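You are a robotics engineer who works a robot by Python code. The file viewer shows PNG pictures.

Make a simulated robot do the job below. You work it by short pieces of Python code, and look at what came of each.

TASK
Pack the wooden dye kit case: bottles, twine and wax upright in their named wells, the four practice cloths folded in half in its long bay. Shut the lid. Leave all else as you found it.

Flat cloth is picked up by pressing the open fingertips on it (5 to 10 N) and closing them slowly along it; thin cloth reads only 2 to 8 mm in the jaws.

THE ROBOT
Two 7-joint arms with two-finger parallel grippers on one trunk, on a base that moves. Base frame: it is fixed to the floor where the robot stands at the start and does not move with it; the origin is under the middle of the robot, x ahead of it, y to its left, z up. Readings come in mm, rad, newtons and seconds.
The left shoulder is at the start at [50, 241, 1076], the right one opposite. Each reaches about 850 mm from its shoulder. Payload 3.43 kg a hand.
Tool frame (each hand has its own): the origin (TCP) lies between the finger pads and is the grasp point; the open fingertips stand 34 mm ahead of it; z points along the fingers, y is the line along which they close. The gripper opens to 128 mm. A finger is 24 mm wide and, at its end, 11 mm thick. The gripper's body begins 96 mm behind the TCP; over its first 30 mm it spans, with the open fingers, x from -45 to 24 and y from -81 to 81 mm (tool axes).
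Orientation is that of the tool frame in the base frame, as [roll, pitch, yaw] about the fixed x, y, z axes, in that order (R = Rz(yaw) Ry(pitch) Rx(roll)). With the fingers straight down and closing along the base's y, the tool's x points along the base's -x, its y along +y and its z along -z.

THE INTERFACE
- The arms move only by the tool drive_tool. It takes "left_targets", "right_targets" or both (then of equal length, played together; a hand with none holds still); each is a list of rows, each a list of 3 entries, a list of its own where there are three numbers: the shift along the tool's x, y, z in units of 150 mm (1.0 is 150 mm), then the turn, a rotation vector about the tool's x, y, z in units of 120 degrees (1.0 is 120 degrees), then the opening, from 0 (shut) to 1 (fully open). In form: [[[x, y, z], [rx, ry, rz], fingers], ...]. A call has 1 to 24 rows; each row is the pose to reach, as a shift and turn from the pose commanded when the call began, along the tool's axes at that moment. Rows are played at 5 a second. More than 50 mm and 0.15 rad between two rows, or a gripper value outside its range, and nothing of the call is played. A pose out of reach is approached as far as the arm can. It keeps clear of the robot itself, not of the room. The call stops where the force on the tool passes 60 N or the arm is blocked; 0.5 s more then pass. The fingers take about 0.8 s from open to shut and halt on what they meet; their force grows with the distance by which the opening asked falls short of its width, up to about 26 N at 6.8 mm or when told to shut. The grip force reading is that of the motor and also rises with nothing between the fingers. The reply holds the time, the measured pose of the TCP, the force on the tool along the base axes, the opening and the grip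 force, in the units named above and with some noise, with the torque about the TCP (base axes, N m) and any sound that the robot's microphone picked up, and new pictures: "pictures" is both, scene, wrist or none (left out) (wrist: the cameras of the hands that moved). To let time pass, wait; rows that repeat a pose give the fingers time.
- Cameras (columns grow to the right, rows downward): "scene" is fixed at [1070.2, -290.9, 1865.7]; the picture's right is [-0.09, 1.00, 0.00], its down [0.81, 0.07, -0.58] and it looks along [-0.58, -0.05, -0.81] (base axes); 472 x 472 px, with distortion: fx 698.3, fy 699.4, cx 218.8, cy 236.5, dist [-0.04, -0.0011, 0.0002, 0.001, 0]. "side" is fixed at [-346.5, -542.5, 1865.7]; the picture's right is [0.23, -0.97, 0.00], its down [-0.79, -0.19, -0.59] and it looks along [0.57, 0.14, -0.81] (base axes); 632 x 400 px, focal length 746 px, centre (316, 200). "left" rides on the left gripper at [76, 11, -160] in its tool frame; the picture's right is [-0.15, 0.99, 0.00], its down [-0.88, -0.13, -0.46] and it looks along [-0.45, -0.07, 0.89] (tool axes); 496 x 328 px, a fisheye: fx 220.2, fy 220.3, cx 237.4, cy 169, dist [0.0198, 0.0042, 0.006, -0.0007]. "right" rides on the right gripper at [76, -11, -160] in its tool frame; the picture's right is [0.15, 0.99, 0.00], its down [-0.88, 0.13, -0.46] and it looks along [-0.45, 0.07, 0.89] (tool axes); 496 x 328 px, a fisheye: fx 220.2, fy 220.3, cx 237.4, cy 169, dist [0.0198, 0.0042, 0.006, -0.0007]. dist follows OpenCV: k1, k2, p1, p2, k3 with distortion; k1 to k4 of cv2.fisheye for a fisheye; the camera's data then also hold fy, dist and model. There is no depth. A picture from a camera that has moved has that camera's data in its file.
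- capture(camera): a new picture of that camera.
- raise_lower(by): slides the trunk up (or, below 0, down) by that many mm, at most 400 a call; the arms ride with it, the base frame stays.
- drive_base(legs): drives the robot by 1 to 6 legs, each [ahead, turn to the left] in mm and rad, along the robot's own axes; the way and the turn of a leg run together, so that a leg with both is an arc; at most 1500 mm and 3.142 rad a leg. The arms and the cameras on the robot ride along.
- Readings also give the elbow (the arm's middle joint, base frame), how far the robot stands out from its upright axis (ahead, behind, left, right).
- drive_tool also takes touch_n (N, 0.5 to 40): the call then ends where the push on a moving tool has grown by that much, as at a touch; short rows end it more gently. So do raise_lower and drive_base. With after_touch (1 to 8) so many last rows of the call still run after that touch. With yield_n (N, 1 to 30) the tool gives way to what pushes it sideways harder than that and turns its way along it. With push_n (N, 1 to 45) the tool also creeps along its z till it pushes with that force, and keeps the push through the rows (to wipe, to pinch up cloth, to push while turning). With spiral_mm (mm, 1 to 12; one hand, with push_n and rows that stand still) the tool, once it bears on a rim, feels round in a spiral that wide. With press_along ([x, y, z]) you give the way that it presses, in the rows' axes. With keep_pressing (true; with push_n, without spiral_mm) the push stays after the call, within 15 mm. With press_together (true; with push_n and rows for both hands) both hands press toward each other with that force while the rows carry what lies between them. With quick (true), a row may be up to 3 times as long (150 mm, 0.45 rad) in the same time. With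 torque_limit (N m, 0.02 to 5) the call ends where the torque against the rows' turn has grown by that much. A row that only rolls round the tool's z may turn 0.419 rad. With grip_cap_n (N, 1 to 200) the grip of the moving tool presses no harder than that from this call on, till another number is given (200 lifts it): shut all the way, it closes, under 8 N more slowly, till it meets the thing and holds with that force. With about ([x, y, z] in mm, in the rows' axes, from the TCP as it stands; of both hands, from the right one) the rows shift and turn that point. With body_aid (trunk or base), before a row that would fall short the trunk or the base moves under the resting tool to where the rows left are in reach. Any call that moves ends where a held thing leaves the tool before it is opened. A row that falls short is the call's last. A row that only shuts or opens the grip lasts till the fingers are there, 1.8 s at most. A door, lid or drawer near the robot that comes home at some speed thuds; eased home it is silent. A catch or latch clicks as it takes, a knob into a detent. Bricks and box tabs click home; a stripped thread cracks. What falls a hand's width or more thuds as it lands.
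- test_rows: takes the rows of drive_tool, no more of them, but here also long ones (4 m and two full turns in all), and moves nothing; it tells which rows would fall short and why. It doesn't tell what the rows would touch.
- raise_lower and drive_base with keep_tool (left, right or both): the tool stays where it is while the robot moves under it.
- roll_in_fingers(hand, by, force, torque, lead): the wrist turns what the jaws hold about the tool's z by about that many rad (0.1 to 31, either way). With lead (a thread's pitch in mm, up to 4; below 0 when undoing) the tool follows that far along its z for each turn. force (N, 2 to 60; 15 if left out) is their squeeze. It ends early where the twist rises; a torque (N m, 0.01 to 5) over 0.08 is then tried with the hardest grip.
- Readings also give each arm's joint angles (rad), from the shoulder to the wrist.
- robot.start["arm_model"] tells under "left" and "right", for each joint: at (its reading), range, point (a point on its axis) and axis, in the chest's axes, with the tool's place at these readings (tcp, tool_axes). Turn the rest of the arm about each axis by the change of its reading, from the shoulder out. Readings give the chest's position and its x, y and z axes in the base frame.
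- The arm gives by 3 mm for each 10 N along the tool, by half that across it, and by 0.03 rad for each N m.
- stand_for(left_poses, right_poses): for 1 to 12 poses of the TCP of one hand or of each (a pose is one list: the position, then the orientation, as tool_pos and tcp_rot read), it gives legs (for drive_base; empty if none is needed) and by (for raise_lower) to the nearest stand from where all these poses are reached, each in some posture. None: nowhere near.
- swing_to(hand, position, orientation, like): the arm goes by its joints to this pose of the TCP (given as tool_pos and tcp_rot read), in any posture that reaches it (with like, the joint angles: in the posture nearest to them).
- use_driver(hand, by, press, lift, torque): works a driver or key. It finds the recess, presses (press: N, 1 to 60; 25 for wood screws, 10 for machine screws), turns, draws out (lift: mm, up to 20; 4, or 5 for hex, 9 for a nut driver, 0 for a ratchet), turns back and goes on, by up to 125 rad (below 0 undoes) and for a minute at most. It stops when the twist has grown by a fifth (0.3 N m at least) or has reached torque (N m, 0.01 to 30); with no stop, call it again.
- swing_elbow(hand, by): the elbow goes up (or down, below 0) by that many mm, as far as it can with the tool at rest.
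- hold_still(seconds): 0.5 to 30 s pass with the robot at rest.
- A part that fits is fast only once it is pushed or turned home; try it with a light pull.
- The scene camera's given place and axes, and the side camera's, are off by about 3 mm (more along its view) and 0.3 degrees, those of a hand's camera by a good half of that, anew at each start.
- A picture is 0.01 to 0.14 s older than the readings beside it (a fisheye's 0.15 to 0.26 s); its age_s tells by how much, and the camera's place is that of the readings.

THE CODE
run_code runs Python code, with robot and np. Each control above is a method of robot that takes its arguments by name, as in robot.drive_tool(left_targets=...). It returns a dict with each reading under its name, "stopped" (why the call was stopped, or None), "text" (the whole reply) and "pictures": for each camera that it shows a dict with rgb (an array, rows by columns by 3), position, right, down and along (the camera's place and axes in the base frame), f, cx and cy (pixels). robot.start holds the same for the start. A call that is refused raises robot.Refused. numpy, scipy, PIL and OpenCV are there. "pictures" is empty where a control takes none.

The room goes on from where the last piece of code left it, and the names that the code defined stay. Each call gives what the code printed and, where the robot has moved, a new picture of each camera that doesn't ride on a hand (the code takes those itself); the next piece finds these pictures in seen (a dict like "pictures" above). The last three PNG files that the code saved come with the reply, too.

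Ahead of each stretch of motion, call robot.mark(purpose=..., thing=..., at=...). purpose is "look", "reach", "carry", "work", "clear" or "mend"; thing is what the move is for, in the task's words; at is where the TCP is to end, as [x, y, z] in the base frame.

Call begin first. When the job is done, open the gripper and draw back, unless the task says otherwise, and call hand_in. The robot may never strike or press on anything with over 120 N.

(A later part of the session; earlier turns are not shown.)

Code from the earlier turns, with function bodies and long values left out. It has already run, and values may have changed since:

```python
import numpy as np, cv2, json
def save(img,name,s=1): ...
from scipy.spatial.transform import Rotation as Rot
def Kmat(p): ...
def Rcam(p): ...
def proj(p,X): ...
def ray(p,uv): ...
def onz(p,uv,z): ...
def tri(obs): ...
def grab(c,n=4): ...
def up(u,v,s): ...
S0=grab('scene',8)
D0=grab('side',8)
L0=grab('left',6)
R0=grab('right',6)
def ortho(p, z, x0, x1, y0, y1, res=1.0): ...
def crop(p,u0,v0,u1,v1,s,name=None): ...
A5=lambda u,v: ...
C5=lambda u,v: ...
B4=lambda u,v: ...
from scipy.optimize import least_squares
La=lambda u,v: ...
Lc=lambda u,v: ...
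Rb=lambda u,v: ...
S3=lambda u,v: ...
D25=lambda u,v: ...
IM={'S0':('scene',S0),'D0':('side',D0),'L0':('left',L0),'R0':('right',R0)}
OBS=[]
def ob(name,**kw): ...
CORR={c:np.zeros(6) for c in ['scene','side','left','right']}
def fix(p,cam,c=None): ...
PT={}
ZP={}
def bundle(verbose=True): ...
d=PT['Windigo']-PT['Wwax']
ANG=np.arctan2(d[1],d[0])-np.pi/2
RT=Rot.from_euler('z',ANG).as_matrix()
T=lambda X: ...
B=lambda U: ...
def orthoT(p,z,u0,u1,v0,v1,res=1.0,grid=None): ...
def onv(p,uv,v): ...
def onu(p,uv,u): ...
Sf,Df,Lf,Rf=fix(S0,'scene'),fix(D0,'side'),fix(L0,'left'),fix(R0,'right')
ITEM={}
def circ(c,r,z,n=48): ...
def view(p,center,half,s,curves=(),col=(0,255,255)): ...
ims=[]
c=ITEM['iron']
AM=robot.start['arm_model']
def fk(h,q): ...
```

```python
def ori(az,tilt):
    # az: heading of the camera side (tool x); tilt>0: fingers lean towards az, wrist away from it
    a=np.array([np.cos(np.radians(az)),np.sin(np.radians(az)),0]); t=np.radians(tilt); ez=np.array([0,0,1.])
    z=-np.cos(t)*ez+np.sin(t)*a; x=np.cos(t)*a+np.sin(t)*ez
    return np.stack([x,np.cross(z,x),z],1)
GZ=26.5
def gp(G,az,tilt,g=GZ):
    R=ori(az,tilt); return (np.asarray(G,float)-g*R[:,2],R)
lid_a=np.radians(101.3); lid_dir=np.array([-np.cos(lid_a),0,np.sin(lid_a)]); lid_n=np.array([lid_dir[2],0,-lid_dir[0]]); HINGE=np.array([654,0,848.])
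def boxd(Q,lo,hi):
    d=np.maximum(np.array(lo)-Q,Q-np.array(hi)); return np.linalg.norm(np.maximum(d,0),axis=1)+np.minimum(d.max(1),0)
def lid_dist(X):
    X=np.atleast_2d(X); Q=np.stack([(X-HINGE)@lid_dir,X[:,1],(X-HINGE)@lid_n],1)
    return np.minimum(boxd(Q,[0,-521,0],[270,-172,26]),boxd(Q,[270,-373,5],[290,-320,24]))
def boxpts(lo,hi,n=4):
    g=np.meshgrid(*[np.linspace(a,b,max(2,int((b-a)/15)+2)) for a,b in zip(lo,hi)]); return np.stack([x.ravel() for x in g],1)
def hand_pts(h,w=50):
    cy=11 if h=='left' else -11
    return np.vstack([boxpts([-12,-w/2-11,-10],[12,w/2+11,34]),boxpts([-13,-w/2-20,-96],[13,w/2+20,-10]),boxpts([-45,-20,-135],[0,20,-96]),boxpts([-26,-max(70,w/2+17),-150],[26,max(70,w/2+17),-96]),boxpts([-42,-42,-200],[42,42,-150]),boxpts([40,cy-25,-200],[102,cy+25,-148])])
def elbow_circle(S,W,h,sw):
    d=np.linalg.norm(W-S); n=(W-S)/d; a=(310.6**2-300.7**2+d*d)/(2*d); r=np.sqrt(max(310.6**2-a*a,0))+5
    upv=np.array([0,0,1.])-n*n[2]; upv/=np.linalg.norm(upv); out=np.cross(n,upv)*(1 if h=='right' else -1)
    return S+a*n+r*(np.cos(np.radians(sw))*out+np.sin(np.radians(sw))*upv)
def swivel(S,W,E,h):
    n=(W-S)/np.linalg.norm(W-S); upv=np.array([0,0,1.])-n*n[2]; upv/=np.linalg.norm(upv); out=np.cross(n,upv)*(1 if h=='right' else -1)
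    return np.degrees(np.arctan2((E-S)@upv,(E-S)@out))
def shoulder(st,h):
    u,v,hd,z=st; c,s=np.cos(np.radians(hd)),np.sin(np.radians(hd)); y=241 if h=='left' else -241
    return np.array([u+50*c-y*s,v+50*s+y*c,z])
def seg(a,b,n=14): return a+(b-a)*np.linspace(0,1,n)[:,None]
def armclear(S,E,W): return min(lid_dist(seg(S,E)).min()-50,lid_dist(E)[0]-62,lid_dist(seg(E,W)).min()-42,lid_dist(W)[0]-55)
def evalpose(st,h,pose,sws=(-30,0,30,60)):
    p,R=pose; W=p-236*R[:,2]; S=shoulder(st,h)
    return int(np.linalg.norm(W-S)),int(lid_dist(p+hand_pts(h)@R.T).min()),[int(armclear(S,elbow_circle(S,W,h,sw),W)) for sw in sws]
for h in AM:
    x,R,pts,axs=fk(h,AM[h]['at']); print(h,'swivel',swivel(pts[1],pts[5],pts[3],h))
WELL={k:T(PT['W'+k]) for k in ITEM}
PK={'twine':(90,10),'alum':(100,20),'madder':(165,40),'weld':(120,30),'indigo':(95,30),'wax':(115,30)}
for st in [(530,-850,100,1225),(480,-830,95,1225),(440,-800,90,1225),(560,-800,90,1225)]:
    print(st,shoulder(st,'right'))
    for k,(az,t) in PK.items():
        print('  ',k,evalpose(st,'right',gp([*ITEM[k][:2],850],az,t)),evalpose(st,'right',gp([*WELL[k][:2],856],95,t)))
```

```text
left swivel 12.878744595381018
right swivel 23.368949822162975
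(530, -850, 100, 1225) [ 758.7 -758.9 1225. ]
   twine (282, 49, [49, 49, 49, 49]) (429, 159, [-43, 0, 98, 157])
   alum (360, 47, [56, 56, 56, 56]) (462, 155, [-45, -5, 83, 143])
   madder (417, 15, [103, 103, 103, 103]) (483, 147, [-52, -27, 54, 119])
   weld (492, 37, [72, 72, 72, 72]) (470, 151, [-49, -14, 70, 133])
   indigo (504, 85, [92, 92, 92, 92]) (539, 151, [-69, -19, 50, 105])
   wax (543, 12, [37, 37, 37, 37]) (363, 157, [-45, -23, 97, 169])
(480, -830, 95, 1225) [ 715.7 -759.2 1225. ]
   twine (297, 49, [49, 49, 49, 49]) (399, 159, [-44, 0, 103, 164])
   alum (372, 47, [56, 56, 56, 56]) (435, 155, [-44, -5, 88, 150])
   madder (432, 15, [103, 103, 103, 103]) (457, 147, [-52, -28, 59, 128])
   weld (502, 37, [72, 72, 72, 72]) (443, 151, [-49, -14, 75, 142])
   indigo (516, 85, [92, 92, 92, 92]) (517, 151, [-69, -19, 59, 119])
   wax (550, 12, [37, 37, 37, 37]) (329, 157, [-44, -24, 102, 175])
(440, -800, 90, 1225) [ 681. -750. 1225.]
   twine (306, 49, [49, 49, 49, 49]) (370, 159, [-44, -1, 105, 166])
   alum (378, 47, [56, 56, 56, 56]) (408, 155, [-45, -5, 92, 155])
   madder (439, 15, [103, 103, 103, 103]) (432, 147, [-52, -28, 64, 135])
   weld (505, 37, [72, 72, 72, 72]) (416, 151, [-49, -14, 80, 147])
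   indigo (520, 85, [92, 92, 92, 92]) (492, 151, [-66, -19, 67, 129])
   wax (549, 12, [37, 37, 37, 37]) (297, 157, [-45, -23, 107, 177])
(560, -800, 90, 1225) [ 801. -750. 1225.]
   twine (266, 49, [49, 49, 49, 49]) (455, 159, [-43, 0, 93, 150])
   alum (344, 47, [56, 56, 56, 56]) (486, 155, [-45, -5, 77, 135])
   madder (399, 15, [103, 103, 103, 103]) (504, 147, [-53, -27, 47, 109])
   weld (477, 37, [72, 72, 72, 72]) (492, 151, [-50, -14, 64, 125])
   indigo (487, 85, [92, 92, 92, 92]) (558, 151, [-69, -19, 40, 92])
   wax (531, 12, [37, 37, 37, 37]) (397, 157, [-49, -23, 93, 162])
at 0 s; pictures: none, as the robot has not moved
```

```python
from scipy.spatial.transform import Slerp
LAST=robot.capture(camera='scene') 
ST=dict(robot.start)
def upd(r):
    for k,v in r.items():
        if k not in('pictures','text','stopped'): ST[k]=v
    return r
upd(LAST)
def cur(h):
    return T(ST[h+'_tool_pos']), RT.T@Rot.from_euler('xyz',ST[h+'_tcp_rot']).as_matrix()
def stance():
    c=T(ST['chest position']); x=T(ST['chest axes'][0]); return (c[0],c[1],np.degrees(np.arctan2(x[1],x[0])),c[2])
def dense(start,o0,wps,blend):
    # wps: list of (p,R,opening mm); corners rounded
    Ps=[start[0]]+[np.asarray(w[0],float) for w in wps]; Rs=[start[1]]+[w[1] for w in wps]; Os=[o0]+[w[2] for w in wps]
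    n=len(Ps); Q=[Rot.from_matrix(R).as_quat() for R in Rs]
    V=[]
    for i in range(n):
        if i and Q[i]@Q[i-1]<0: Q[i]=-Q[i]
        V.append(np.concatenate([Ps[i],Q[i],[Os[i]]]))
    L=[max(np.linalg.norm(Ps[i+1]-Ps[i]),1e-6) for i in range(n-1)]
    bl=blend if hasattr(blend,'__len__') else [blend]*(n-2)
    out=[V[0]]; prev=V[0]
    def lin(a,b): return [a+(b-a)*t for t in np.linspace(0,1,60)[1:]]
    for i in range(1,n-1):
        fa=min(bl[i-1]/L[i-1],.5 if i>1 else .9); fb=min(bl[i-1]/L[i],.5 if i<n-2 else .9)
        a=V[i]+(V[i-1]-V[i])*fa; b=V[i]+(V[i+1]-V[i])*fb
        out+=lin(prev,a); out+=[(1-t)**2*a+2*t*(1-t)*V[i]+t*t*b for t in np.linspace(0,1,60)[1:]]; prev=b
    out+=lin(prev,V[-1]); out=np.array(out); out[:,3:7]/=np.linalg.norm(out[:,3:7],axis=1)[:,None]
    return out
def cost(D,vmax,wmax):
    dp=np.linalg.norm(np.diff(D[:,:3],axis=0),axis=1); r=Rot.from_quat(D[:,3:7]); dr=(r[:-1].inv()*r[1:]).magnitude()
    return np.maximum(dp/vmax,dr/wmax)+1e-6
def profile(tot,ease=2,n=None):
    k=max(1,int(np.ceil(tot)))
    while True:
        m=n or k
        w=np.array([min(1,(i+1)/(ease+1),(m-i)/(ease+1)) for i in range(m)])
        if w.sum()>=tot or n: return np.cumsum(w)/w.sum()
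        k+=1
def plan(paths,vmax=46,wmax=.14,blend=60,ease=2,n=None,sync=False,starts=None):
    Ds={h:dense(starts[h] if starts else cur(h),OPEN[h],w,blend) for h,w in paths.items()}
    Cs={h:cost(D,vmax,wmax) for h,D in Ds.items()}
    if sync:
        c=np.max(list(Cs.values()),0); Cs={h:c for h in Cs}
    fr=profile(max(c.sum() for c in Cs.values()),ease,n); out={}
    for h,D in Ds.items():
        s=np.concatenate([[0],np.cumsum(Cs[h])]); s/=s[-1]
        X=np.stack([np.interp(fr,s,D[:,j]) for j in range(8)],1)
        out[h]=[(x[:3],Rot.from_quat(x[3:7]).as_matrix(),x[7]) for x in X]
    return out
def torows(h,poses,ref=None):
    p0,R0_=ref or cur(h)
    return [[(R0_.T@(p-p0)/150).tolist(),(Rot.from_matrix(R0_.T@R).as_rotvec()/np.radians(120)).tolist(),float(np.clip(o/128,0,1))] for p,R,o in poses]
OPEN={'left':128.,'right':128.}
def status(h):
    p,R=cur(h); S=shoulder(stance(),h); W=p-236*R[:,2]; E=T(ST[h+'_elbow'])
    print(h,'tcp',p,'G',p+GZ*R[:,2],'F',T(ST[h+'_wrist_force']),'w',ST[h+'_gripper_width'],'grip',ST[h+'_finger_force'],'\n    q',np.round(ST[h+'_joint angles'],2).tolist(),'elbow',E,'swivel %.0f'%swivel(S,W,E,h),'reach %.0f'%np.linalg.norm(W-S),'armclear %.0f'%armclear(S,E,W))
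def test(pl):
    for h in pl: print(h,len(pl[h]),'rows, hand-lid clearance %.0f'%min(lid_dist(p+hand_pts(h,o)@R.T).min() for p,R,o in pl[h]))
    print(robot.test_rows(**{h+'_targets':torows(h,pl[h][:24]) for h in pl})['text'][:900])
def run(pl,quiet=False,**kw):
    r=upd(robot.drive_tool(**{h+'_targets':torows(h,pl[h]) for h in pl},**kw))
    for h in pl: OPEN[h]=pl[h][-1][2]
    if not quiet or r['stopped']:
        print('t',r['clock'],'stopped:',r['stopped'],'| stance',np.round(stance(),1))
        for h in pl:
            status(h); p,R=cur(h); print('    err',p-pl[h][-1][0],np.round(np.degrees(Rot.from_matrix(R@pl[h][-1][1].T).as_rotvec()),2).tolist())
    ex=[l for l in r['text'].split('\n') if not l.startswith(('left_','right_','clock','trunk','robot x','stands','chest'))]
    if ex: print('   >>',ex)
    return r
def mark(purpose,thing,p): robot.mark(purpose=purpose,thing=thing,at=[float(x) for x in B(p)])
def back(pose,d): return (pose[0]-d*pose[1][:,2],pose[1])
def upz(pose,d): return (pose[0]+[0,0,d],pose[1])
print(stance()); status('left'); status('right')
g=gp([*ITEM['iron'][:2],850.5],0,25)
pre=upz(g,42)
mid=gp([470,-350,945],-82,10)
Lpark=(T([270,300,1060]),ori(270+16.9,0))
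pl=plan({'right':[(*mid,90),(*pre,52)],'left':[(*Lpark,100)]},blend=150,wmax=.143)
test(pl)
print(LAST['text'])
```

```text
(np.float64(0.0), np.float64(0.0), np.float64(16.933341224294086), np.float64(1076.4))
left tcp [ 303.4   30.9 1013. ] G [303.4  30.9 986.5] F [0. 0. 0.] w 128.1 grip 0.0 
    q [2.0, 0.05, -1.41, 1.73, -1.11, 1.67, -1.41] elbow [ 246.4  323.8 1210. ] swivel 13 reach 426 armclear 417
right tcp [ 402.1 -617.1  980. ] G [ 402.  -617.   953.5] F [0. 0. 0.] w 128.1 grip 0.2 
    q [0.58, 2.13, -0.82, 1.3, -1.08, 1.55, 2.49] elbow [ 126.8 -495.5 1212. ] swivel 23 reach 511 armclear 281
right 23 rows, hand-lid clearance 109
left 23 rows, hand-lid clearance 366
every row is in reach
taken
at 0 s; pictures: scene, side
```

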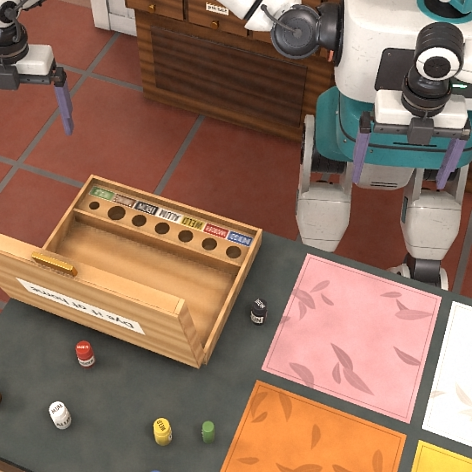

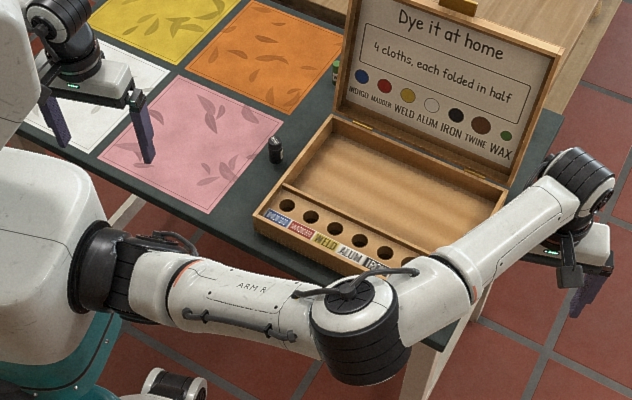

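```python
mark('reach','iron bottle',g[0])
r=run(pl)
Rp=grab('right',4); Lp=grab('left',4)
c=ITEM['iron']
def botcurves(c,z0=802,h=54.5,rb=13,rc=12): return [circ(c,rc,z0+h),circ(c,rb,z0)]
q=fix(Rp,'right')
save(np.vstack([Rp['rgb'],Lp['rgb']]),'a.png',2)
save(view(q,proj(q,B([c[0],c[1],850]))[0],40,10,botcurves(c)),'b.png')
```

```text
t 5.4 stopped: None | stance [  -0.     0.1   16.9 1077. ]
right tcp [ 526.2 -121.7  916.5] G [ 537.4 -121.7  892.5] F [-0.6  1.9  0.8] w 52.9 grip 0.1 
    q [-0.63, 2.35, 0.62, 2.14, -1.6, 1.03, 1.47] elbow [ 320.4 -376.  1251. ] swivel 35 reach 327 armclear 228
    err [-0.6  0.3 -0. ] [0.02, 0.02, 0.04]
left tcp [ 171.   365.4 1059.8] G [ 171.   365.4 1033.3] F [ 0.9  0.6 -0.5] w 100.0 grip 0.1 
    q [2.33, 1.25, -1.54, 2.19, -0.9, 2.01, -0.48] elbow [ -25.9  545.1 1157. ] swivel -11 reach 316 armclear 726
    err [ 0.1 -0.2 -0.2] [-0.01, 0.03, -0.04]
   >> ["left joints allow a turn about the tool's z of: [2.443, -3.491]", "right joints allow a turn about the tool's z of: [1.396, -4.363]"]
at 5 s; pictures: scene, side, a.png, b.png
```

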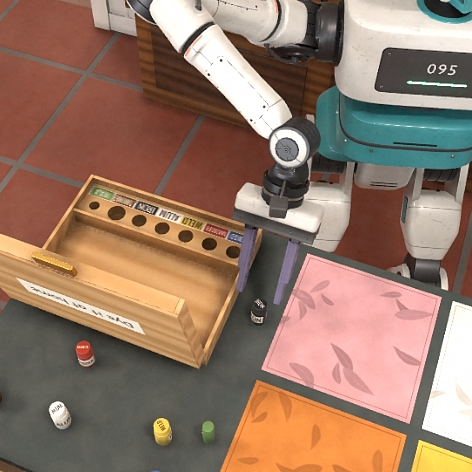

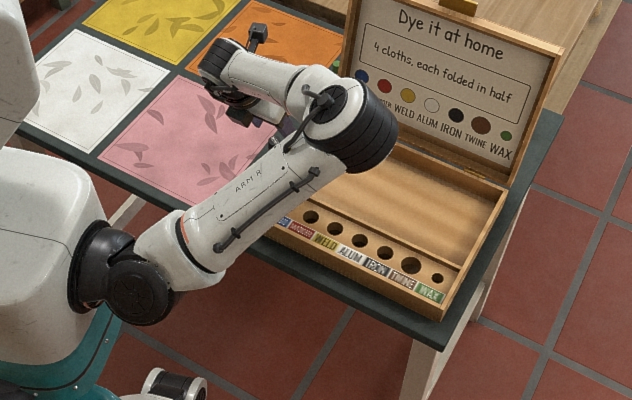

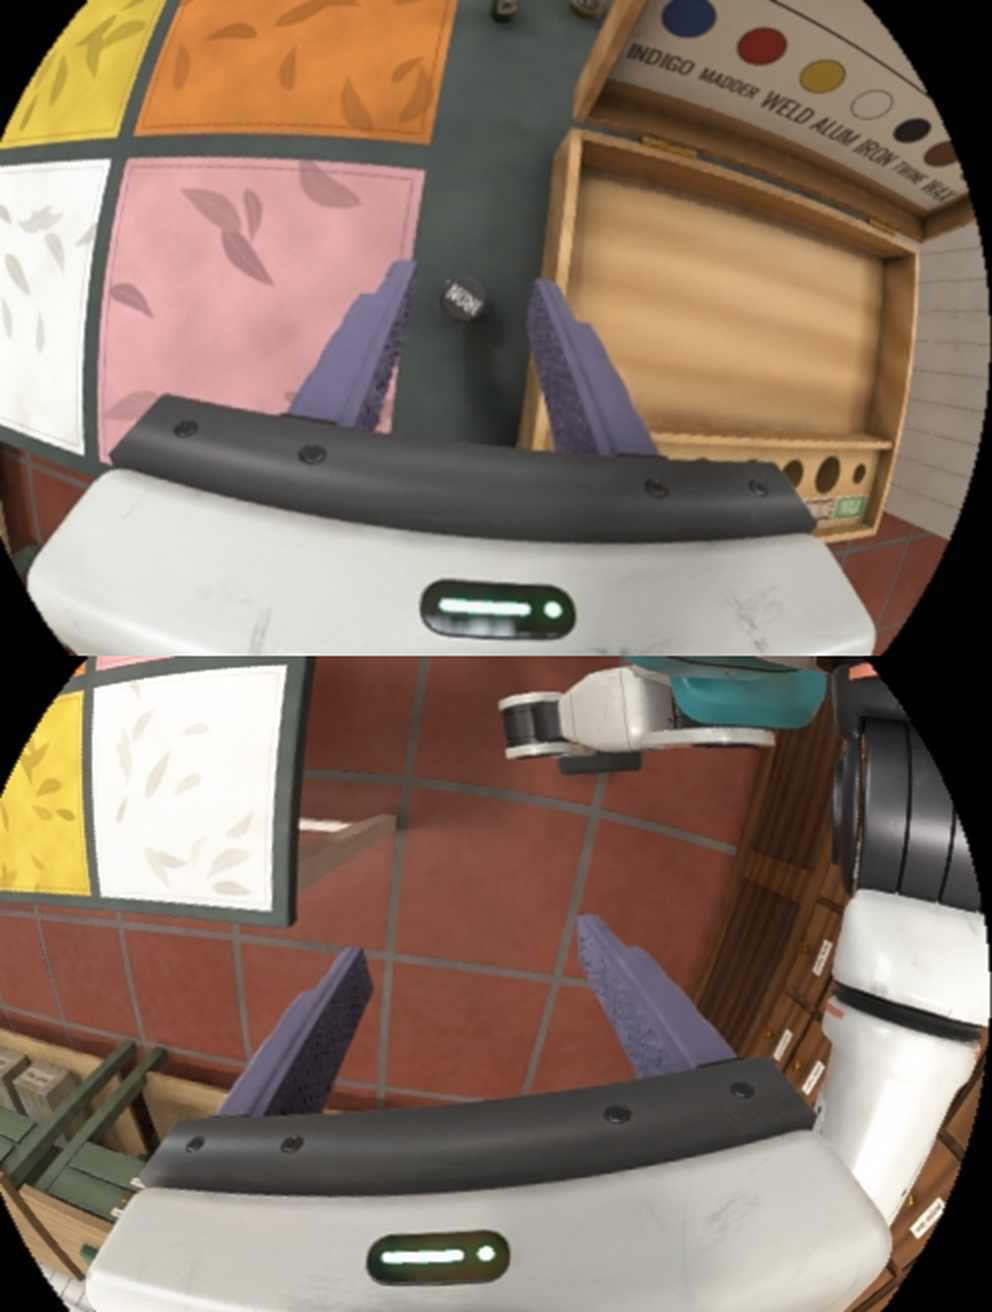

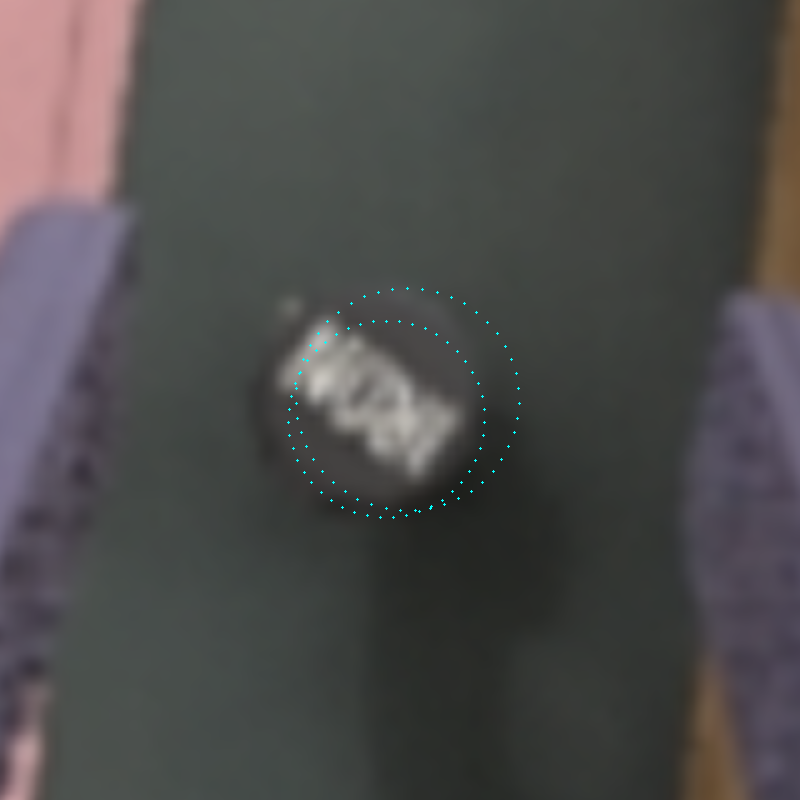

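```python
S1=grab('scene',6); D1=grab('side',6); R1=Rp; pose1=cur('right'); w1=ST['right_gripper_width']
def tiles(p,cam,items,half=12,s=12,ncol=5):
    q=fix(p,cam); ims=[]; cs={}
    for n,X in items.items():
        c=proj(q,X)[0]
        im=view(q,c,half,s,[np.atleast_2d(X)],col=(255,0,0)); cs[n]=np.round(c).astype(int)
        cv2.putText(im,n,(3,14),0,.5,(255,255,0),1); ims.append(im)
    while len(ims)%ncol: ims.append(np.zeros_like(ims[0]))
    return np.vstack([np.hstack(ims[i:i+ncol]) for i in range(0,len(ims),ncol)]),cs
def tips(pose,w):
    p,R=pose; return {f'tip{sx:+d}{sy:+d}':B(p+R@np.array([12*sx,sy*w/2,34])) for sx in(1,-1) for sy in (1,-1)}
it={k:PT[k] for k in ['pFR','oNR','pFL','oNL','wFR','yNR','cBR','Wwax','Wtwine','cFR','iron']}; it.update(tips(pose1,w1))
im,cs=tiles(R1,'right',it); save(im,'a.png'); print(cs)
q=fix(S1,'scene'); tp=tips(pose1,w1)
save(view(q,proj(q,B(pose1[0]+[0,0,0]))[0],45,12,[np.array(list(tp.values()))]),'b.png')
q=fix(R1,'right')
save(view(q,[236,170],60,10,[np.array(list(tp.values()))]),'c.png')
```

```text
{'pFR': array([215,  85]), 'oNR': array([217,  72]), 'pFL': array([66, 79]), 'oNL': array([69, 67]), 'wFR': array([57, 79]), 'yNR': array([60, 67]), 'cBR': array([459, 122]), 'Wwax': array([430, 236]), 'Wtwine': array([414, 236]), 'cFR': array([438, 266]), 'iron': array([234, 149]), 'tip+1+1': array([267, 137]), 'tip+1-1': array([210, 129]), 'tip-1+1': array([262, 160]), 'tip-1-1': array([208, 153])}
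at 5 s; pictures: a.png, b.png, c.png
```

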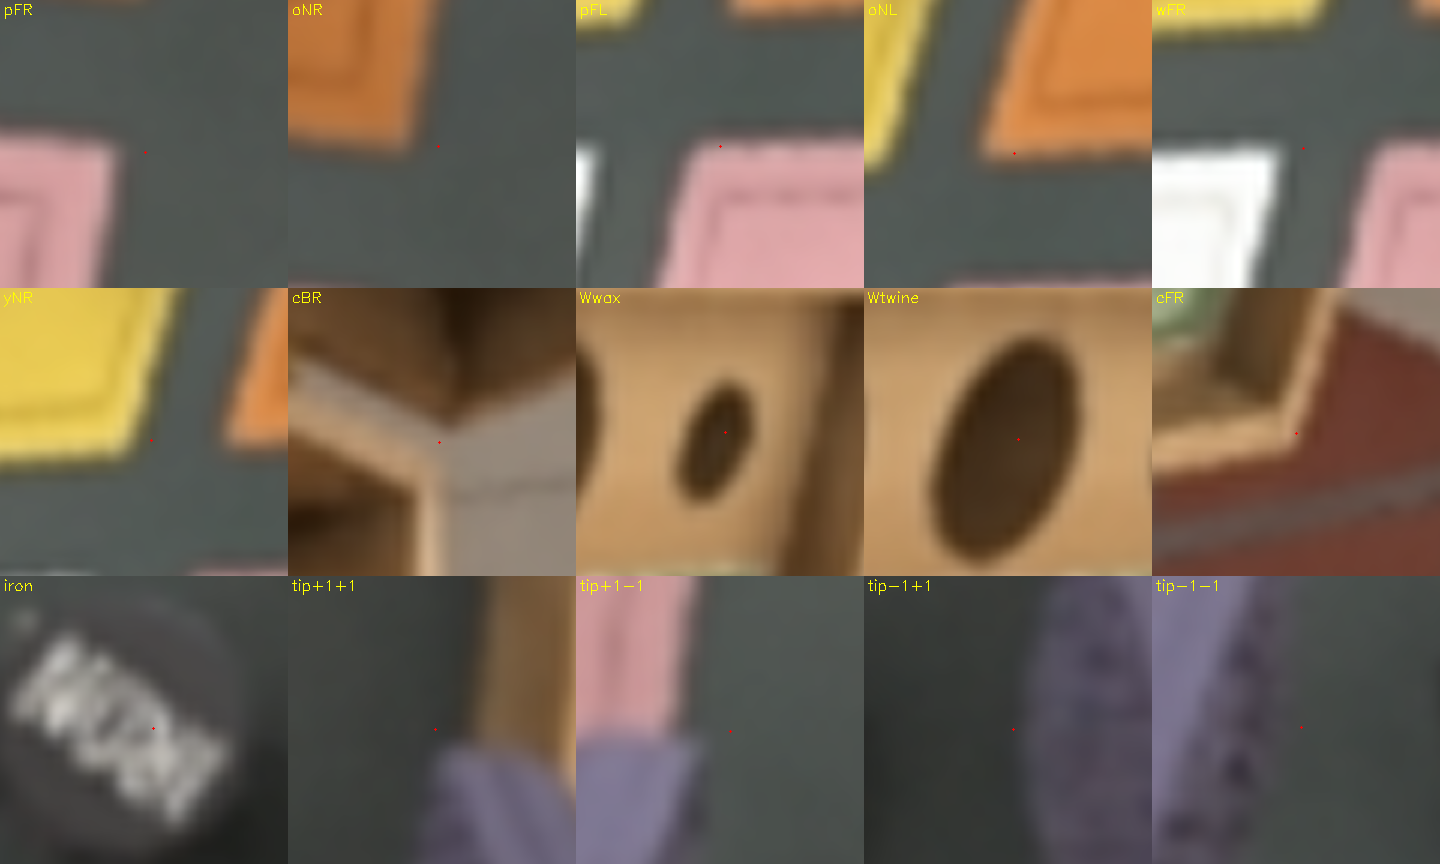

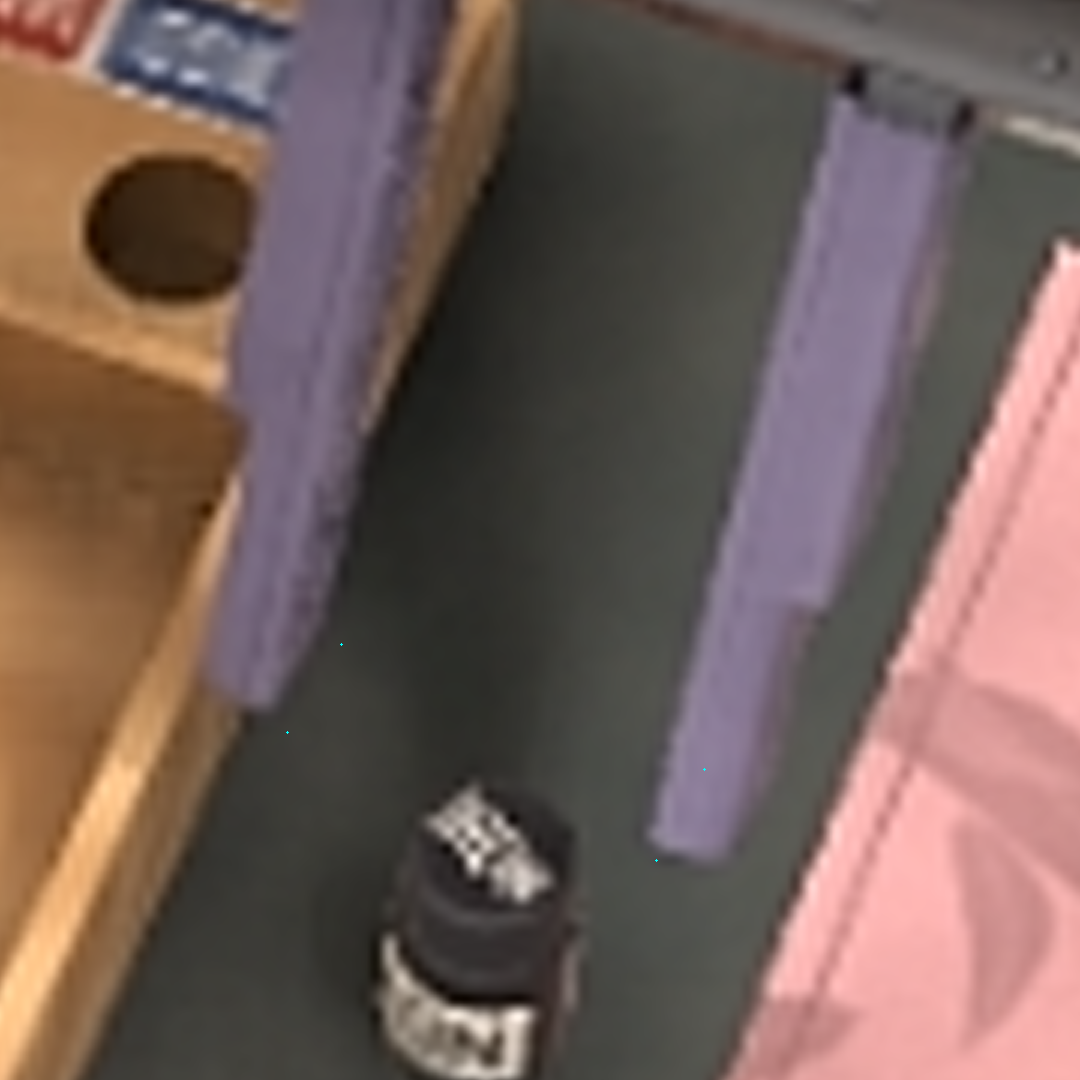

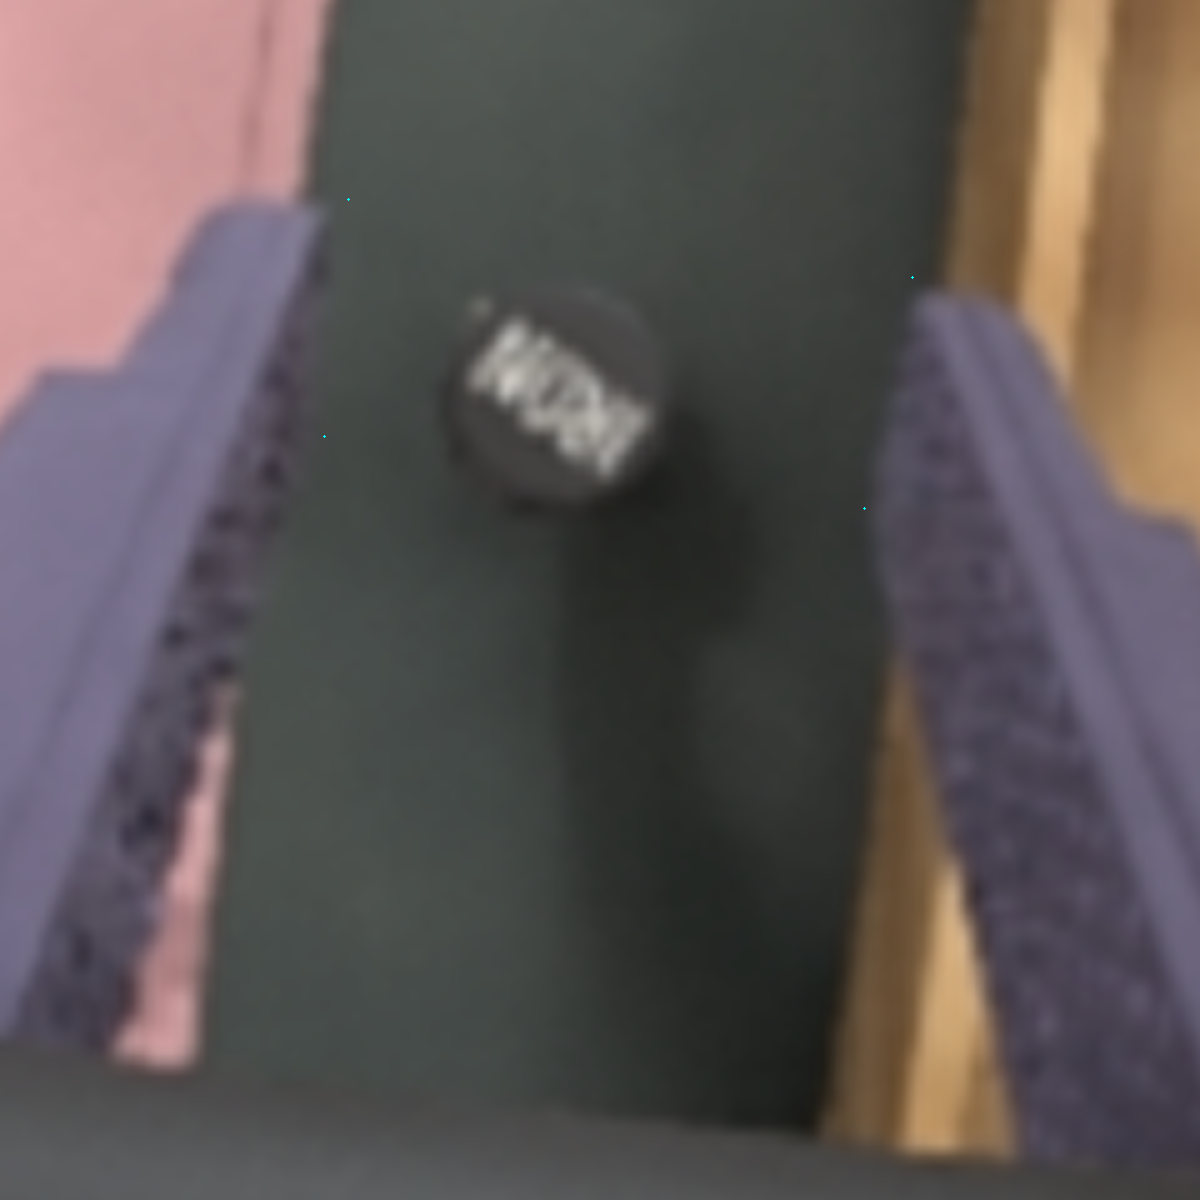

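```python
def tp_(cs,n,x,y,half=12,s=12):
    W=2*half*s; return np.array([cs[n][0]-half+((x%W)+.5)/s-.5, cs[n][1]-half+((y%W)+.5)/s-.5])
IM['R1']=('right',R1); IM['S1']=('scene',S1); IM['D1']=('side',D1)
for n,(x,y) in {'pFR':(118,146),'oNR':(408,156),'pFL':(695,143),'oNL':(979,160),'wFR':(1282,146),'yNR':(130,455),'Wwax':(715,443),'Wtwine':(1005,450),'cFR':(1293,446),'iron':(120,730),'cBR':(440,460)}.items():
    ob(n,R1=tp_(cs,n,x,y))
OBS[:]=[o for o in OBS if not(o[0] in('handleR',)) and not (o[0]=='iron' and o[1]=='L0') and not (o[0]=='cBR' and o[1]=='L0')]
def wellfit(p,cam,n,r):
    # dark blob centre, found in a rectified view of the well plate
    q=fix(p,cam); c=T(PT['W'+n]); h=r+6; res=.25
    im=orthoT(q,c[2],c[0]-h,c[0]+h,c[1]-h,c[1]+h,res).astype(float); g=im[...,0]
    yy,xx=np.mgrid[:g.shape[0],:g.shape[1]]; cx=cy=h/res
    for it in range(3):
        pts=[]
        for a in np.linspace(0,2*np.pi,48,endpoint=False):
            rr=np.linspace(r-4,r+4,65)/res
            v=cv2.remap(g.astype(np.float32),(cx+rr*np.cos(a))[None].astype(np.float32),(cy+rr*np.sin(a))[None].astype(np.float32),cv2.INTER_LINEAR)[0]
            lo,hi=v[:8].mean(),v[-12:].mean()
            if hi-lo<45: continue
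            i=np.argmax(v>(lo+hi)/2); pts.append([cx+rr[i]*np.cos(a),cy+rr[i]*np.sin(a)])
        pts=np.array(pts)
        if len(pts)<20: return None
        s=least_squares(lambda x:np.hypot(pts[:,0]-x[0],pts[:,1]-x[1])-x[2],[cx,cy,r/res],loss='cauchy',f_scale=1.2); cx,cy,rad=s.x
    X=np.array([c[0]+h-cy*res,c[1]+h-cx*res,c[2]])
    return X,rad*res,len(pts),float(np.std(s.fun)*res),proj(q,B(X))[0]
WR={'indigo':13.7,'madder':13.7,'weld':13.7,'alum':13.7,'iron':13.7,'twine':16.7,'wax':9.7}
for imn,ns in [('S0',list(WR)),('D1',list(WR)),('L0',list(WR)),('R1',['twine','wax'])]:
    for n in ns:
        f=wellfit(IM[imn][1],IM[imn][0],n,WR[n])
        if f:
            print(imn,n,f[0],round(f[1],2),f[2],round(f[3],2))
            if f[3]<.6:
                OBS[:]=[o for o in OBS if not(o[0]=='W'+n and o[1] in (imn,'D0' if imn=='D1' else ''))]; ob('W'+n,**{imn:f[4]})
bundle()
for n,X in PT.items(): print(n,T(X))
print('iron from hand cam',T(onz(fix(R1,'right'),tp_(cs,'iron',120,730),856.5)))
print(proj(fix(R1,'right'),np.array(list(tips(pose1,w1).values()))), [np.array([176,110])+np.array(up(*a,10)) for a in [(922,292),(328,206)]])
```

```text
S0 indigo [ 442.8 -205.7  832.4] 13.8 48 0.14
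S0 madder [ 442.9 -252.7  832.4] 13.89 48 0.16
S0 weld [ 442.8 -299.5  832.4] 13.84 48 0.23
S0 alum [ 442.9 -346.6  832.4] 13.75 48 0.17
S0 iron [ 442.9 -393.6  832.4] 13.69 48 0.2
S0 twine [ 442.8 -440.4  832.4] 16.82 48 0.29
S0 wax [ 442.9 -487.3  832.4] 9.78 48 0.15
D1 madder [ 442.6 -252.3  832.4] 13.43 48 0.17
D1 weld [ 442.7 -299.2  832.4] 13.36 48 0.18
D1 alum [ 442.7 -346.2  832.4] 13.37 48 0.13
D1 iron [ 442.9 -393.2  832.4] 13.36 48 0.13
D1 twine [ 443.  -440.2  832.4] 16.41 48 0.19
D1 wax [ 443.1 -487.2  832.4] 9.41 48 0.14
L0 indigo [ 442.6 -206.   832.4] 13.38 48 0.17
L0 madder [ 442.5 -253.   832.4] 13.3 48 0.19
L0 weld [ 442.5 -299.7  832.4] 13.29 48 0.2
L0 alum [ 442.5 -346.5  832.4] 13.28 48 0.22
L0 iron [ 442.4 -393.7  832.4] 13.17 48 0.18
L0 twine [ 442.5 -440.8  832.4] 16.28 48 0.29
L0 wax [ 442.5 -487.5  832.4] 9.26 48 0.23
R1 twine [ 440.9 -438.8  832.4] 16.4 48 0.16
R1 wax [ 441.  -486.   832.4] 9.28 48 0.21
rms 0.2085465000584121 worst [(('oNL', 'D0'), array([-1. , -0.1])), (('yNR', 'R1'), array([-0.2, -0.8])), (('cFL', 'R0'), array([ 0.3, -0.5])), (('oNL', 'R1'), array([ 0.6, -0.1]))]
scene [1.07, 0.59, 0.78, 0.1, -0.22, -0.14]
side [1.16, 0.51, -2.19, -0.03, -0.03, 0.07]
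left [0.47, -0.75, -0.79, -0.06, 0.01, 0.06]
right [3.17, 1.8, 1.31, 0.01, 0.06, -0.2]
Walum [ 441.6 -345.5  833.5]
Windigo [ 441.9 -204.8  833.5]
Wiron [ 441.5 -392.4  833.5]
Wmadder [ 441.5 -251.8  833.5]
Wtwine [ 441.3 -439.3  833.5]
Wwax [ 441.4 -486.2  833.5]
Wweld [ 441.6 -298.5  833.5]
cBR [ 650.4 -520.1  849.7]
cFL [ 386.1 -171.3  848.9]
cFR [ 385.9 -518.9  849.6]
handleR [ 731.5 -372.  1132. ]
iron [ 537.3 -120.8  857.8]
oNL [643.6 164.1 804.3]
oNR [643.3 -84.9 804.2]
pFL [624.4 164.9 804.3]
pFR [623.8 -84.7 804.3]
pNL [374.6 164.  804.2]
pNR [374.3 -84.7 804.3]
wFR [624.7 184.7 804.3]
wNL [374.2 431.2 804.3]
wNR [374.9 184.6 804.4]
yNR [644.7 184.8 804.2]
iron from hand cam [ 537.5 -120.7  856.5]
[[264.1 136.8]
 [207.4 129.1]
 [259.4 160. ]
 [205.1 152.9]] [array([267.8, 138.8]), array([208.3, 130.2])]
at 5 s; pictures: none, as the robot has not moved
```

```python
g=gp([537.5,-119.8,851.3],0,25)
pl=plan({'right':[(*g,38)]},vmax=16,ease=1)
pl['right'].append((*g,0))
r=run(pl,grip_cap_n=14)
R2=grab('right',4); pose2=cur('right'); S2=grab('scene',4)
q=fix(R2,'right',np.zeros(6)); c=pose2[0]+GZ*pose2[1][:,2]
save(view(q,[236,160],40,12,[circ(c,12,857.5)]),'a.png')
q=fix(S2,'scene'); save(view(q,proj(q,B(c))[0],30,14,[circ(c,12,857.5),circ(c,13,803)]),'b.png')
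```

```text
t 7.9 stopped: None | stance [   0.     0.    16.9 1077. ]
right tcp [ 526.7 -120.1  875.1] G [ 537.9 -120.2  851.1] F [0.4 2.7 2. ] w 22.7 grip 12.6 
    q [-0.73, 2.38, 0.59, 2.15, -1.72, 0.96, 1.58] elbow [ 337.5 -363.5 1240. ] swivel 37 reach 324 armclear 220
    err [ 0.4 -0.3 -0.2] [-0.08, 0.08, -0.12]
   >> ["right joints allow a turn about the tool's z of: [1.396, -4.538]"]
at 8 s; pictures: scene, side, a.png, b.png
```

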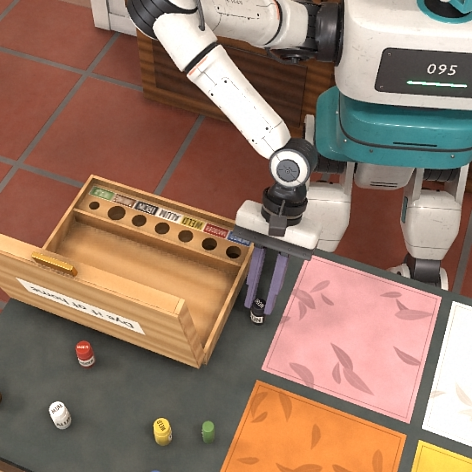

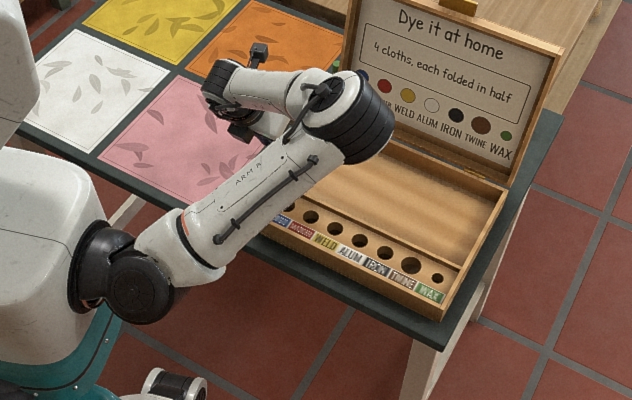

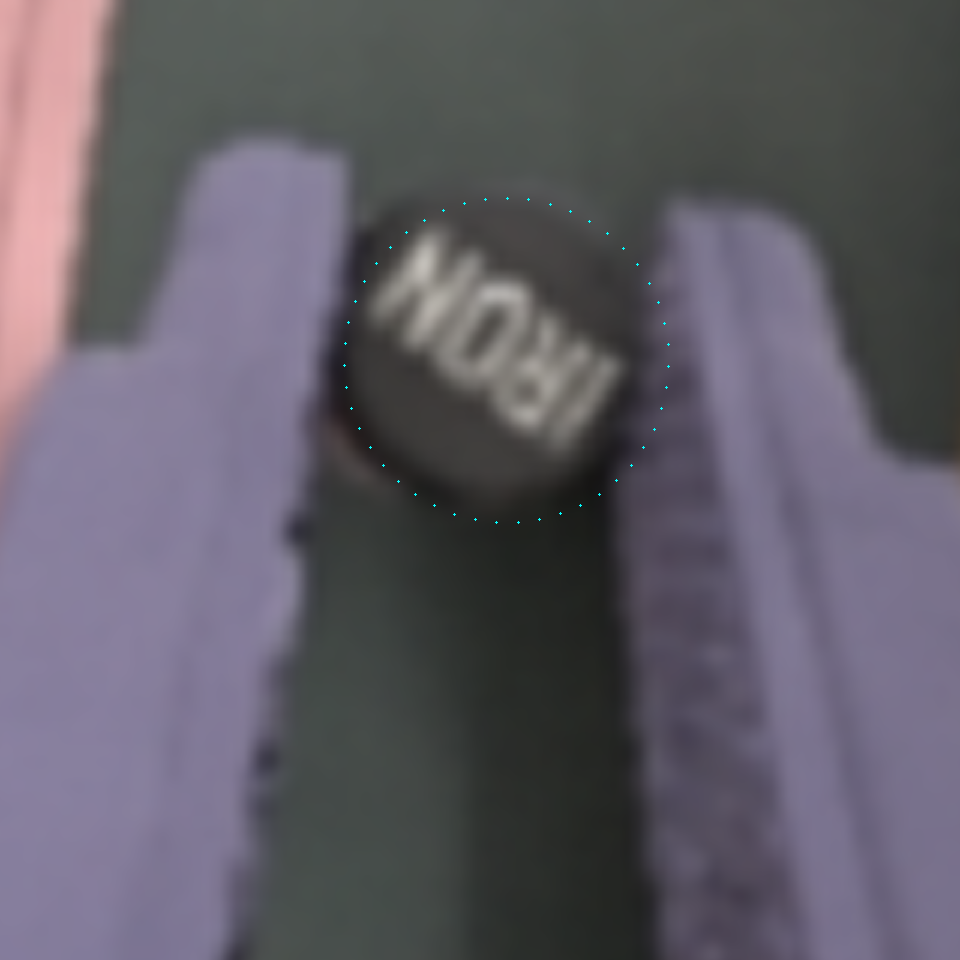

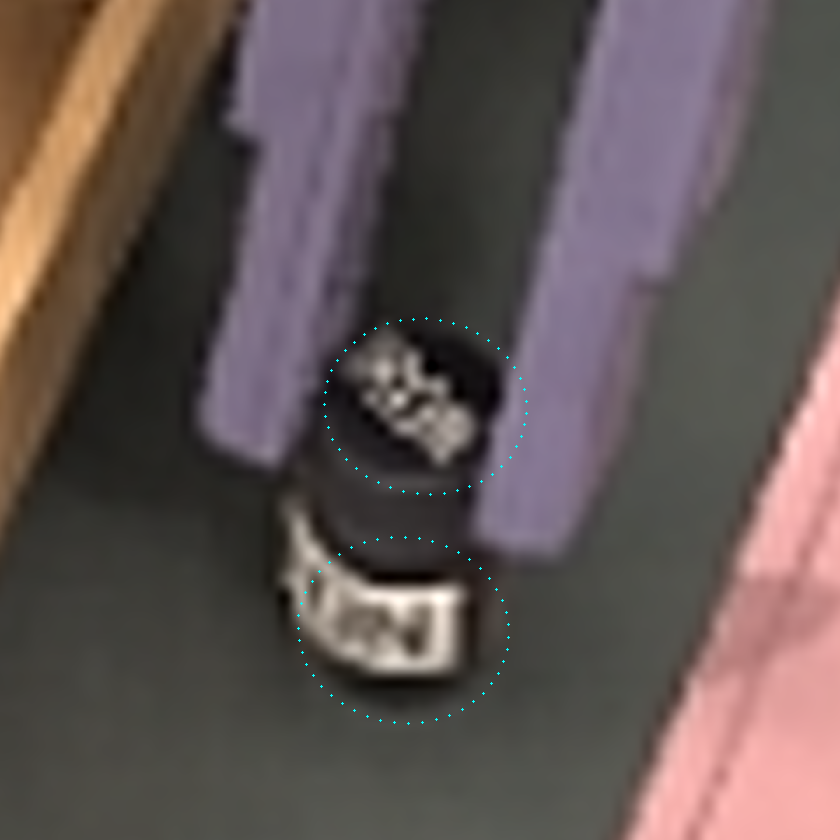

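```python
WELL={k:T(PT['W'+k]) for k in ITEM}
w=WELL['iron']
mark('carry','iron bottle',gp([w[0],w[1],857],15,25)[0])
a=gp([535,-130,925],0,25); b=gp([w[0]+3,w[1]+8,925],15,25); c=gp([w[0],w[1],893],15,25)
pl=plan({'right':[(*a,0),(*b,0),(*c,0)]},blend=[45,28],vmax=40)
test(pl)
r=run(pl)
R3=grab('right',6); pose3=cur('right'); S3_=grab('scene',6); D3=grab('side',6)
def show_held(Ri,Si,Di,pose,h=54.5,top=6.2,rc=11.5,rb=12.8,name='a.png',wl=None,wr=13.5):
    c=pose[0]+GZ*pose[1][:,2]; cur_=[circ(c,rc,c[2]+top),circ(c,rb,c[2]+top-h)]
    if wl is not None: cur_.append(circ(wl,wr,wl[2]))
    ims=[view(fix(Ri,'right'),[236,160],60,6,cur_)]
    for p,cam in((Si,'scene'),(Di,'side')):
        q=fix(p,cam); ims.append(view(q,proj(q,B(c-[0,0,25]))[0],30,12,cur_))
    save(np.hstack(ims),name)
show_held(R3,S3_,D3,pose3,wl=w)
save(R3['rgb'],'b.png',2.5)
```

```text
right 11 rows, hand-lid clearance 111
every row is in reach
t 10.7 stopped: None | stance [   0.1    0.    16.9 1077.1]
right tcp [ 430.7 -395.1  916.8] G [ 441.6 -392.2  892.8] F [-0.4  2.8  1.2] w 22.7 grip 12.4 
    q [-0.67, 0.98, 1.26, 2.24, -1.74, 1.79, 0.13] elbow [ 107.1 -499.5  950. ] swivel -37 reach 303 armclear 314
    err [ 0.1  0.3 -0.2] [0.1, -0.07, -0.15]
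   >> ["right joints allow a turn about the tool's z of: [2.793, -3.142]"]
at 11 s; pictures: scene, side, b.png
```

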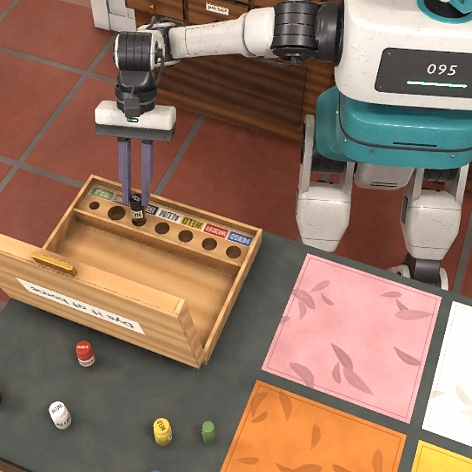

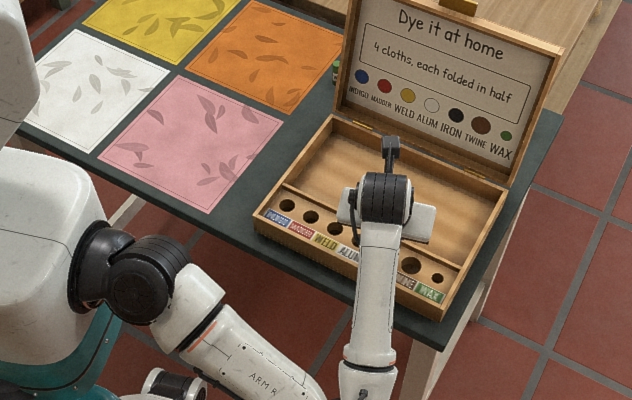

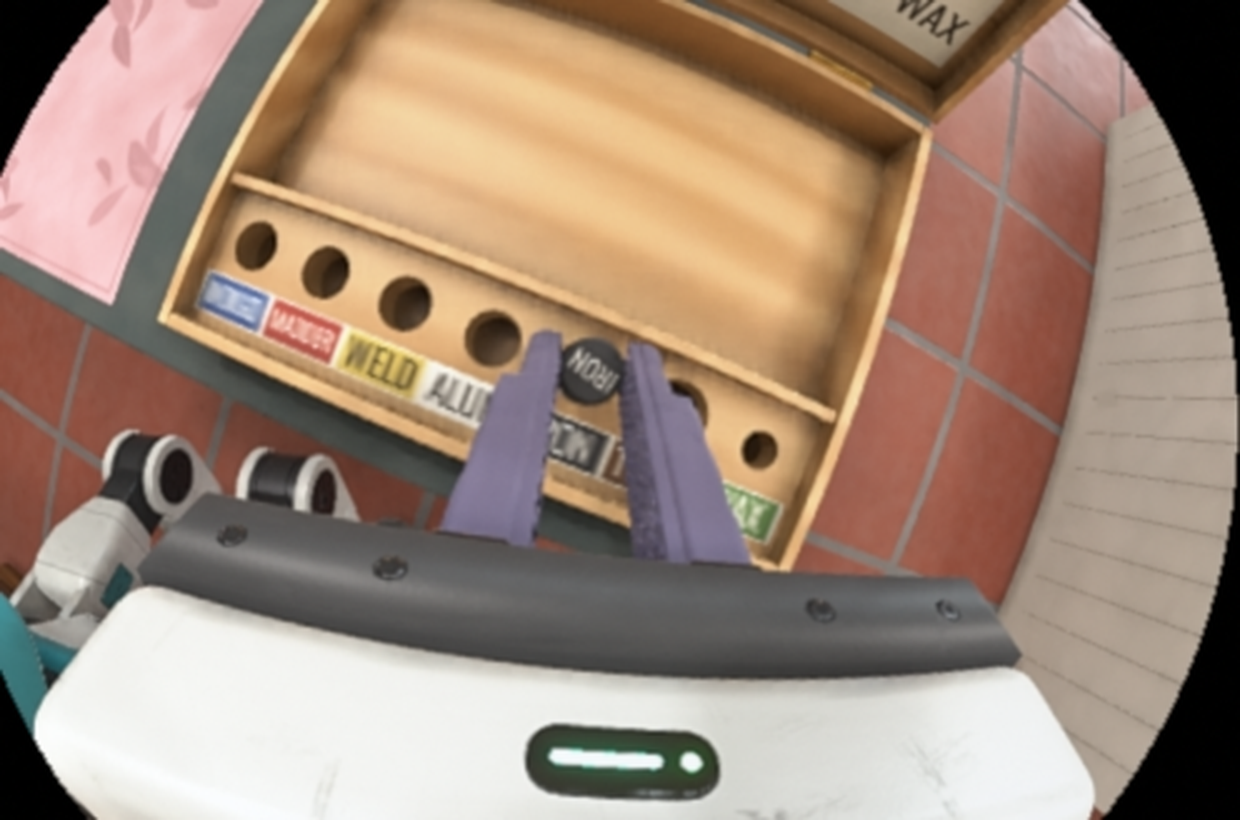

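```python
def show_held(Ri,Si,Di,pose,h=54.5,top=6.2,rc=11.5,rb=12.8,name='a.png',wl=None,wr=13.5):
    c=pose[0]+GZ*pose[1][:,2]; cur_=[circ(c,rc,c[2]+top),circ(c,rb,c[2]+top-h)]
    if wl is not None: cur_.append(circ(wl,wr,wl[2]))
    ims=[view(fix(Ri,'right'),[236,155],25,12,cur_)]
    for p,cam in((Si,'scene'),(Di,'side')):
        if p is None: continue
        q=fix(p,cam); ims.append(view(q,proj(q,B(c-[0,0,25]))[0],25,12,cur_))
    save(np.hstack(ims),name)
show_held(R3,S3_,None,pose3,wl=w,name='h.png')
for n in ['indigo','madder','weld','alum','wax']:
    f=wellfit(R3,'right',n,WR[n]); print(n,f and (f[0],f[0]-WELL[n],round(f[1],2),f[2],round(f[3],2)))
def chestpose(h,pose,st):
    Rc=Rot.from_euler('z',st[2],degrees=True).as_matrix(); return Rc.T@(pose[0]-[st[0],st[1],st[3]]),Rc.T@pose[1]
def jac(h,q):
    x,R,pts,axs=fk(h,q); return x,R,np.vstack([np.cross(axs,x-pts).T/1000,axs.T]),pts
def track(h,q,poses,st,gain=0,qref=None,W=None,sub=3):
    q=np.array(q,float); rg=np.array(AM[h]['range']); qref=rg.mean(1) if qref is None else np.array(qref); out=[]
    for ps in poses:
        pt,Rt=chestpose(h,ps,st)
        for it in range(sub):
            x,R,J,pts=jac(h,q); e=np.concatenate([(pt-x)/1000,Rot.from_matrix(Rt@R.T).as_rotvec()])
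            Ji=J.T@np.linalg.inv(J@J.T+1e-6*np.eye(6)); dq=Ji@e+gain*(np.eye(7)-Ji@J)@(qref-q)
            q=np.clip(q+dq,rg[:,0],rg[:,1])
        out.append(q.copy())
    return np.array(out)
q3=[-0.73, 2.38, 0.59, 2.15, -1.72, 0.96, 1.58]
for gain in [0,.01,.03,.1,.3]:
    Q=track('right',q3,pl['right'],stance(),gain); x,R,pts,_=fk('right',Q[-1]); print(gain,np.round(Q[-1],2).tolist(),swivel(pts[1],pts[5],pts[3],'right'))
print(ST['right_joint angles'])
```

```text
indigo (array([ 443.3, -205.2,  833.5]), array([ 1.4, -0.5,  0. ]), np.float64(13.48), 48, 0.13)
madder (array([ 443.2, -252.1,  833.5]), array([ 1.7, -0.3,  0. ]), np.float64(13.52), 48, 0.15)
weld (array([ 443.1, -299.2,  833.5]), array([ 1.6, -0.7,  0. ]), np.float64(13.55), 48, 0.11)
alum (array([ 443.1, -346.3,  833.5]), array([ 1.5, -0.8,  0. ]), np.float64(13.49), 48, 0.18)
wax (array([ 443. , -487.5,  833.5]), array([ 1.6, -1.3,  0. ]), np.float64(9.53), 48, 0.1)
0 [-0.33, 0.9, 1.1, 2.24, -1.85, 2.01, 0.07] -50.57913096421924
0.01 [0.89, 2.3, -1.04, 2.24, -1.26, 0.86, 0.05] 22.83237666599034
0.03 [0.76, 2.35, -1.01, 2.24, -1.18, 0.76, 0.01] 29.365549485259653
0.1 [0.52, 2.47, -0.96, 2.24, -0.94, 0.57, -0.17] 43.150701163897175
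0.3 [0.43, 2.52, -0.95, 2.24, -0.8, 0.5, -0.28] 48.762477747088575
[-0.672, 0.977, 1.262, 2.238, -1.737, 1.789, 0.127]
at 11 s; pictures: h.png
```

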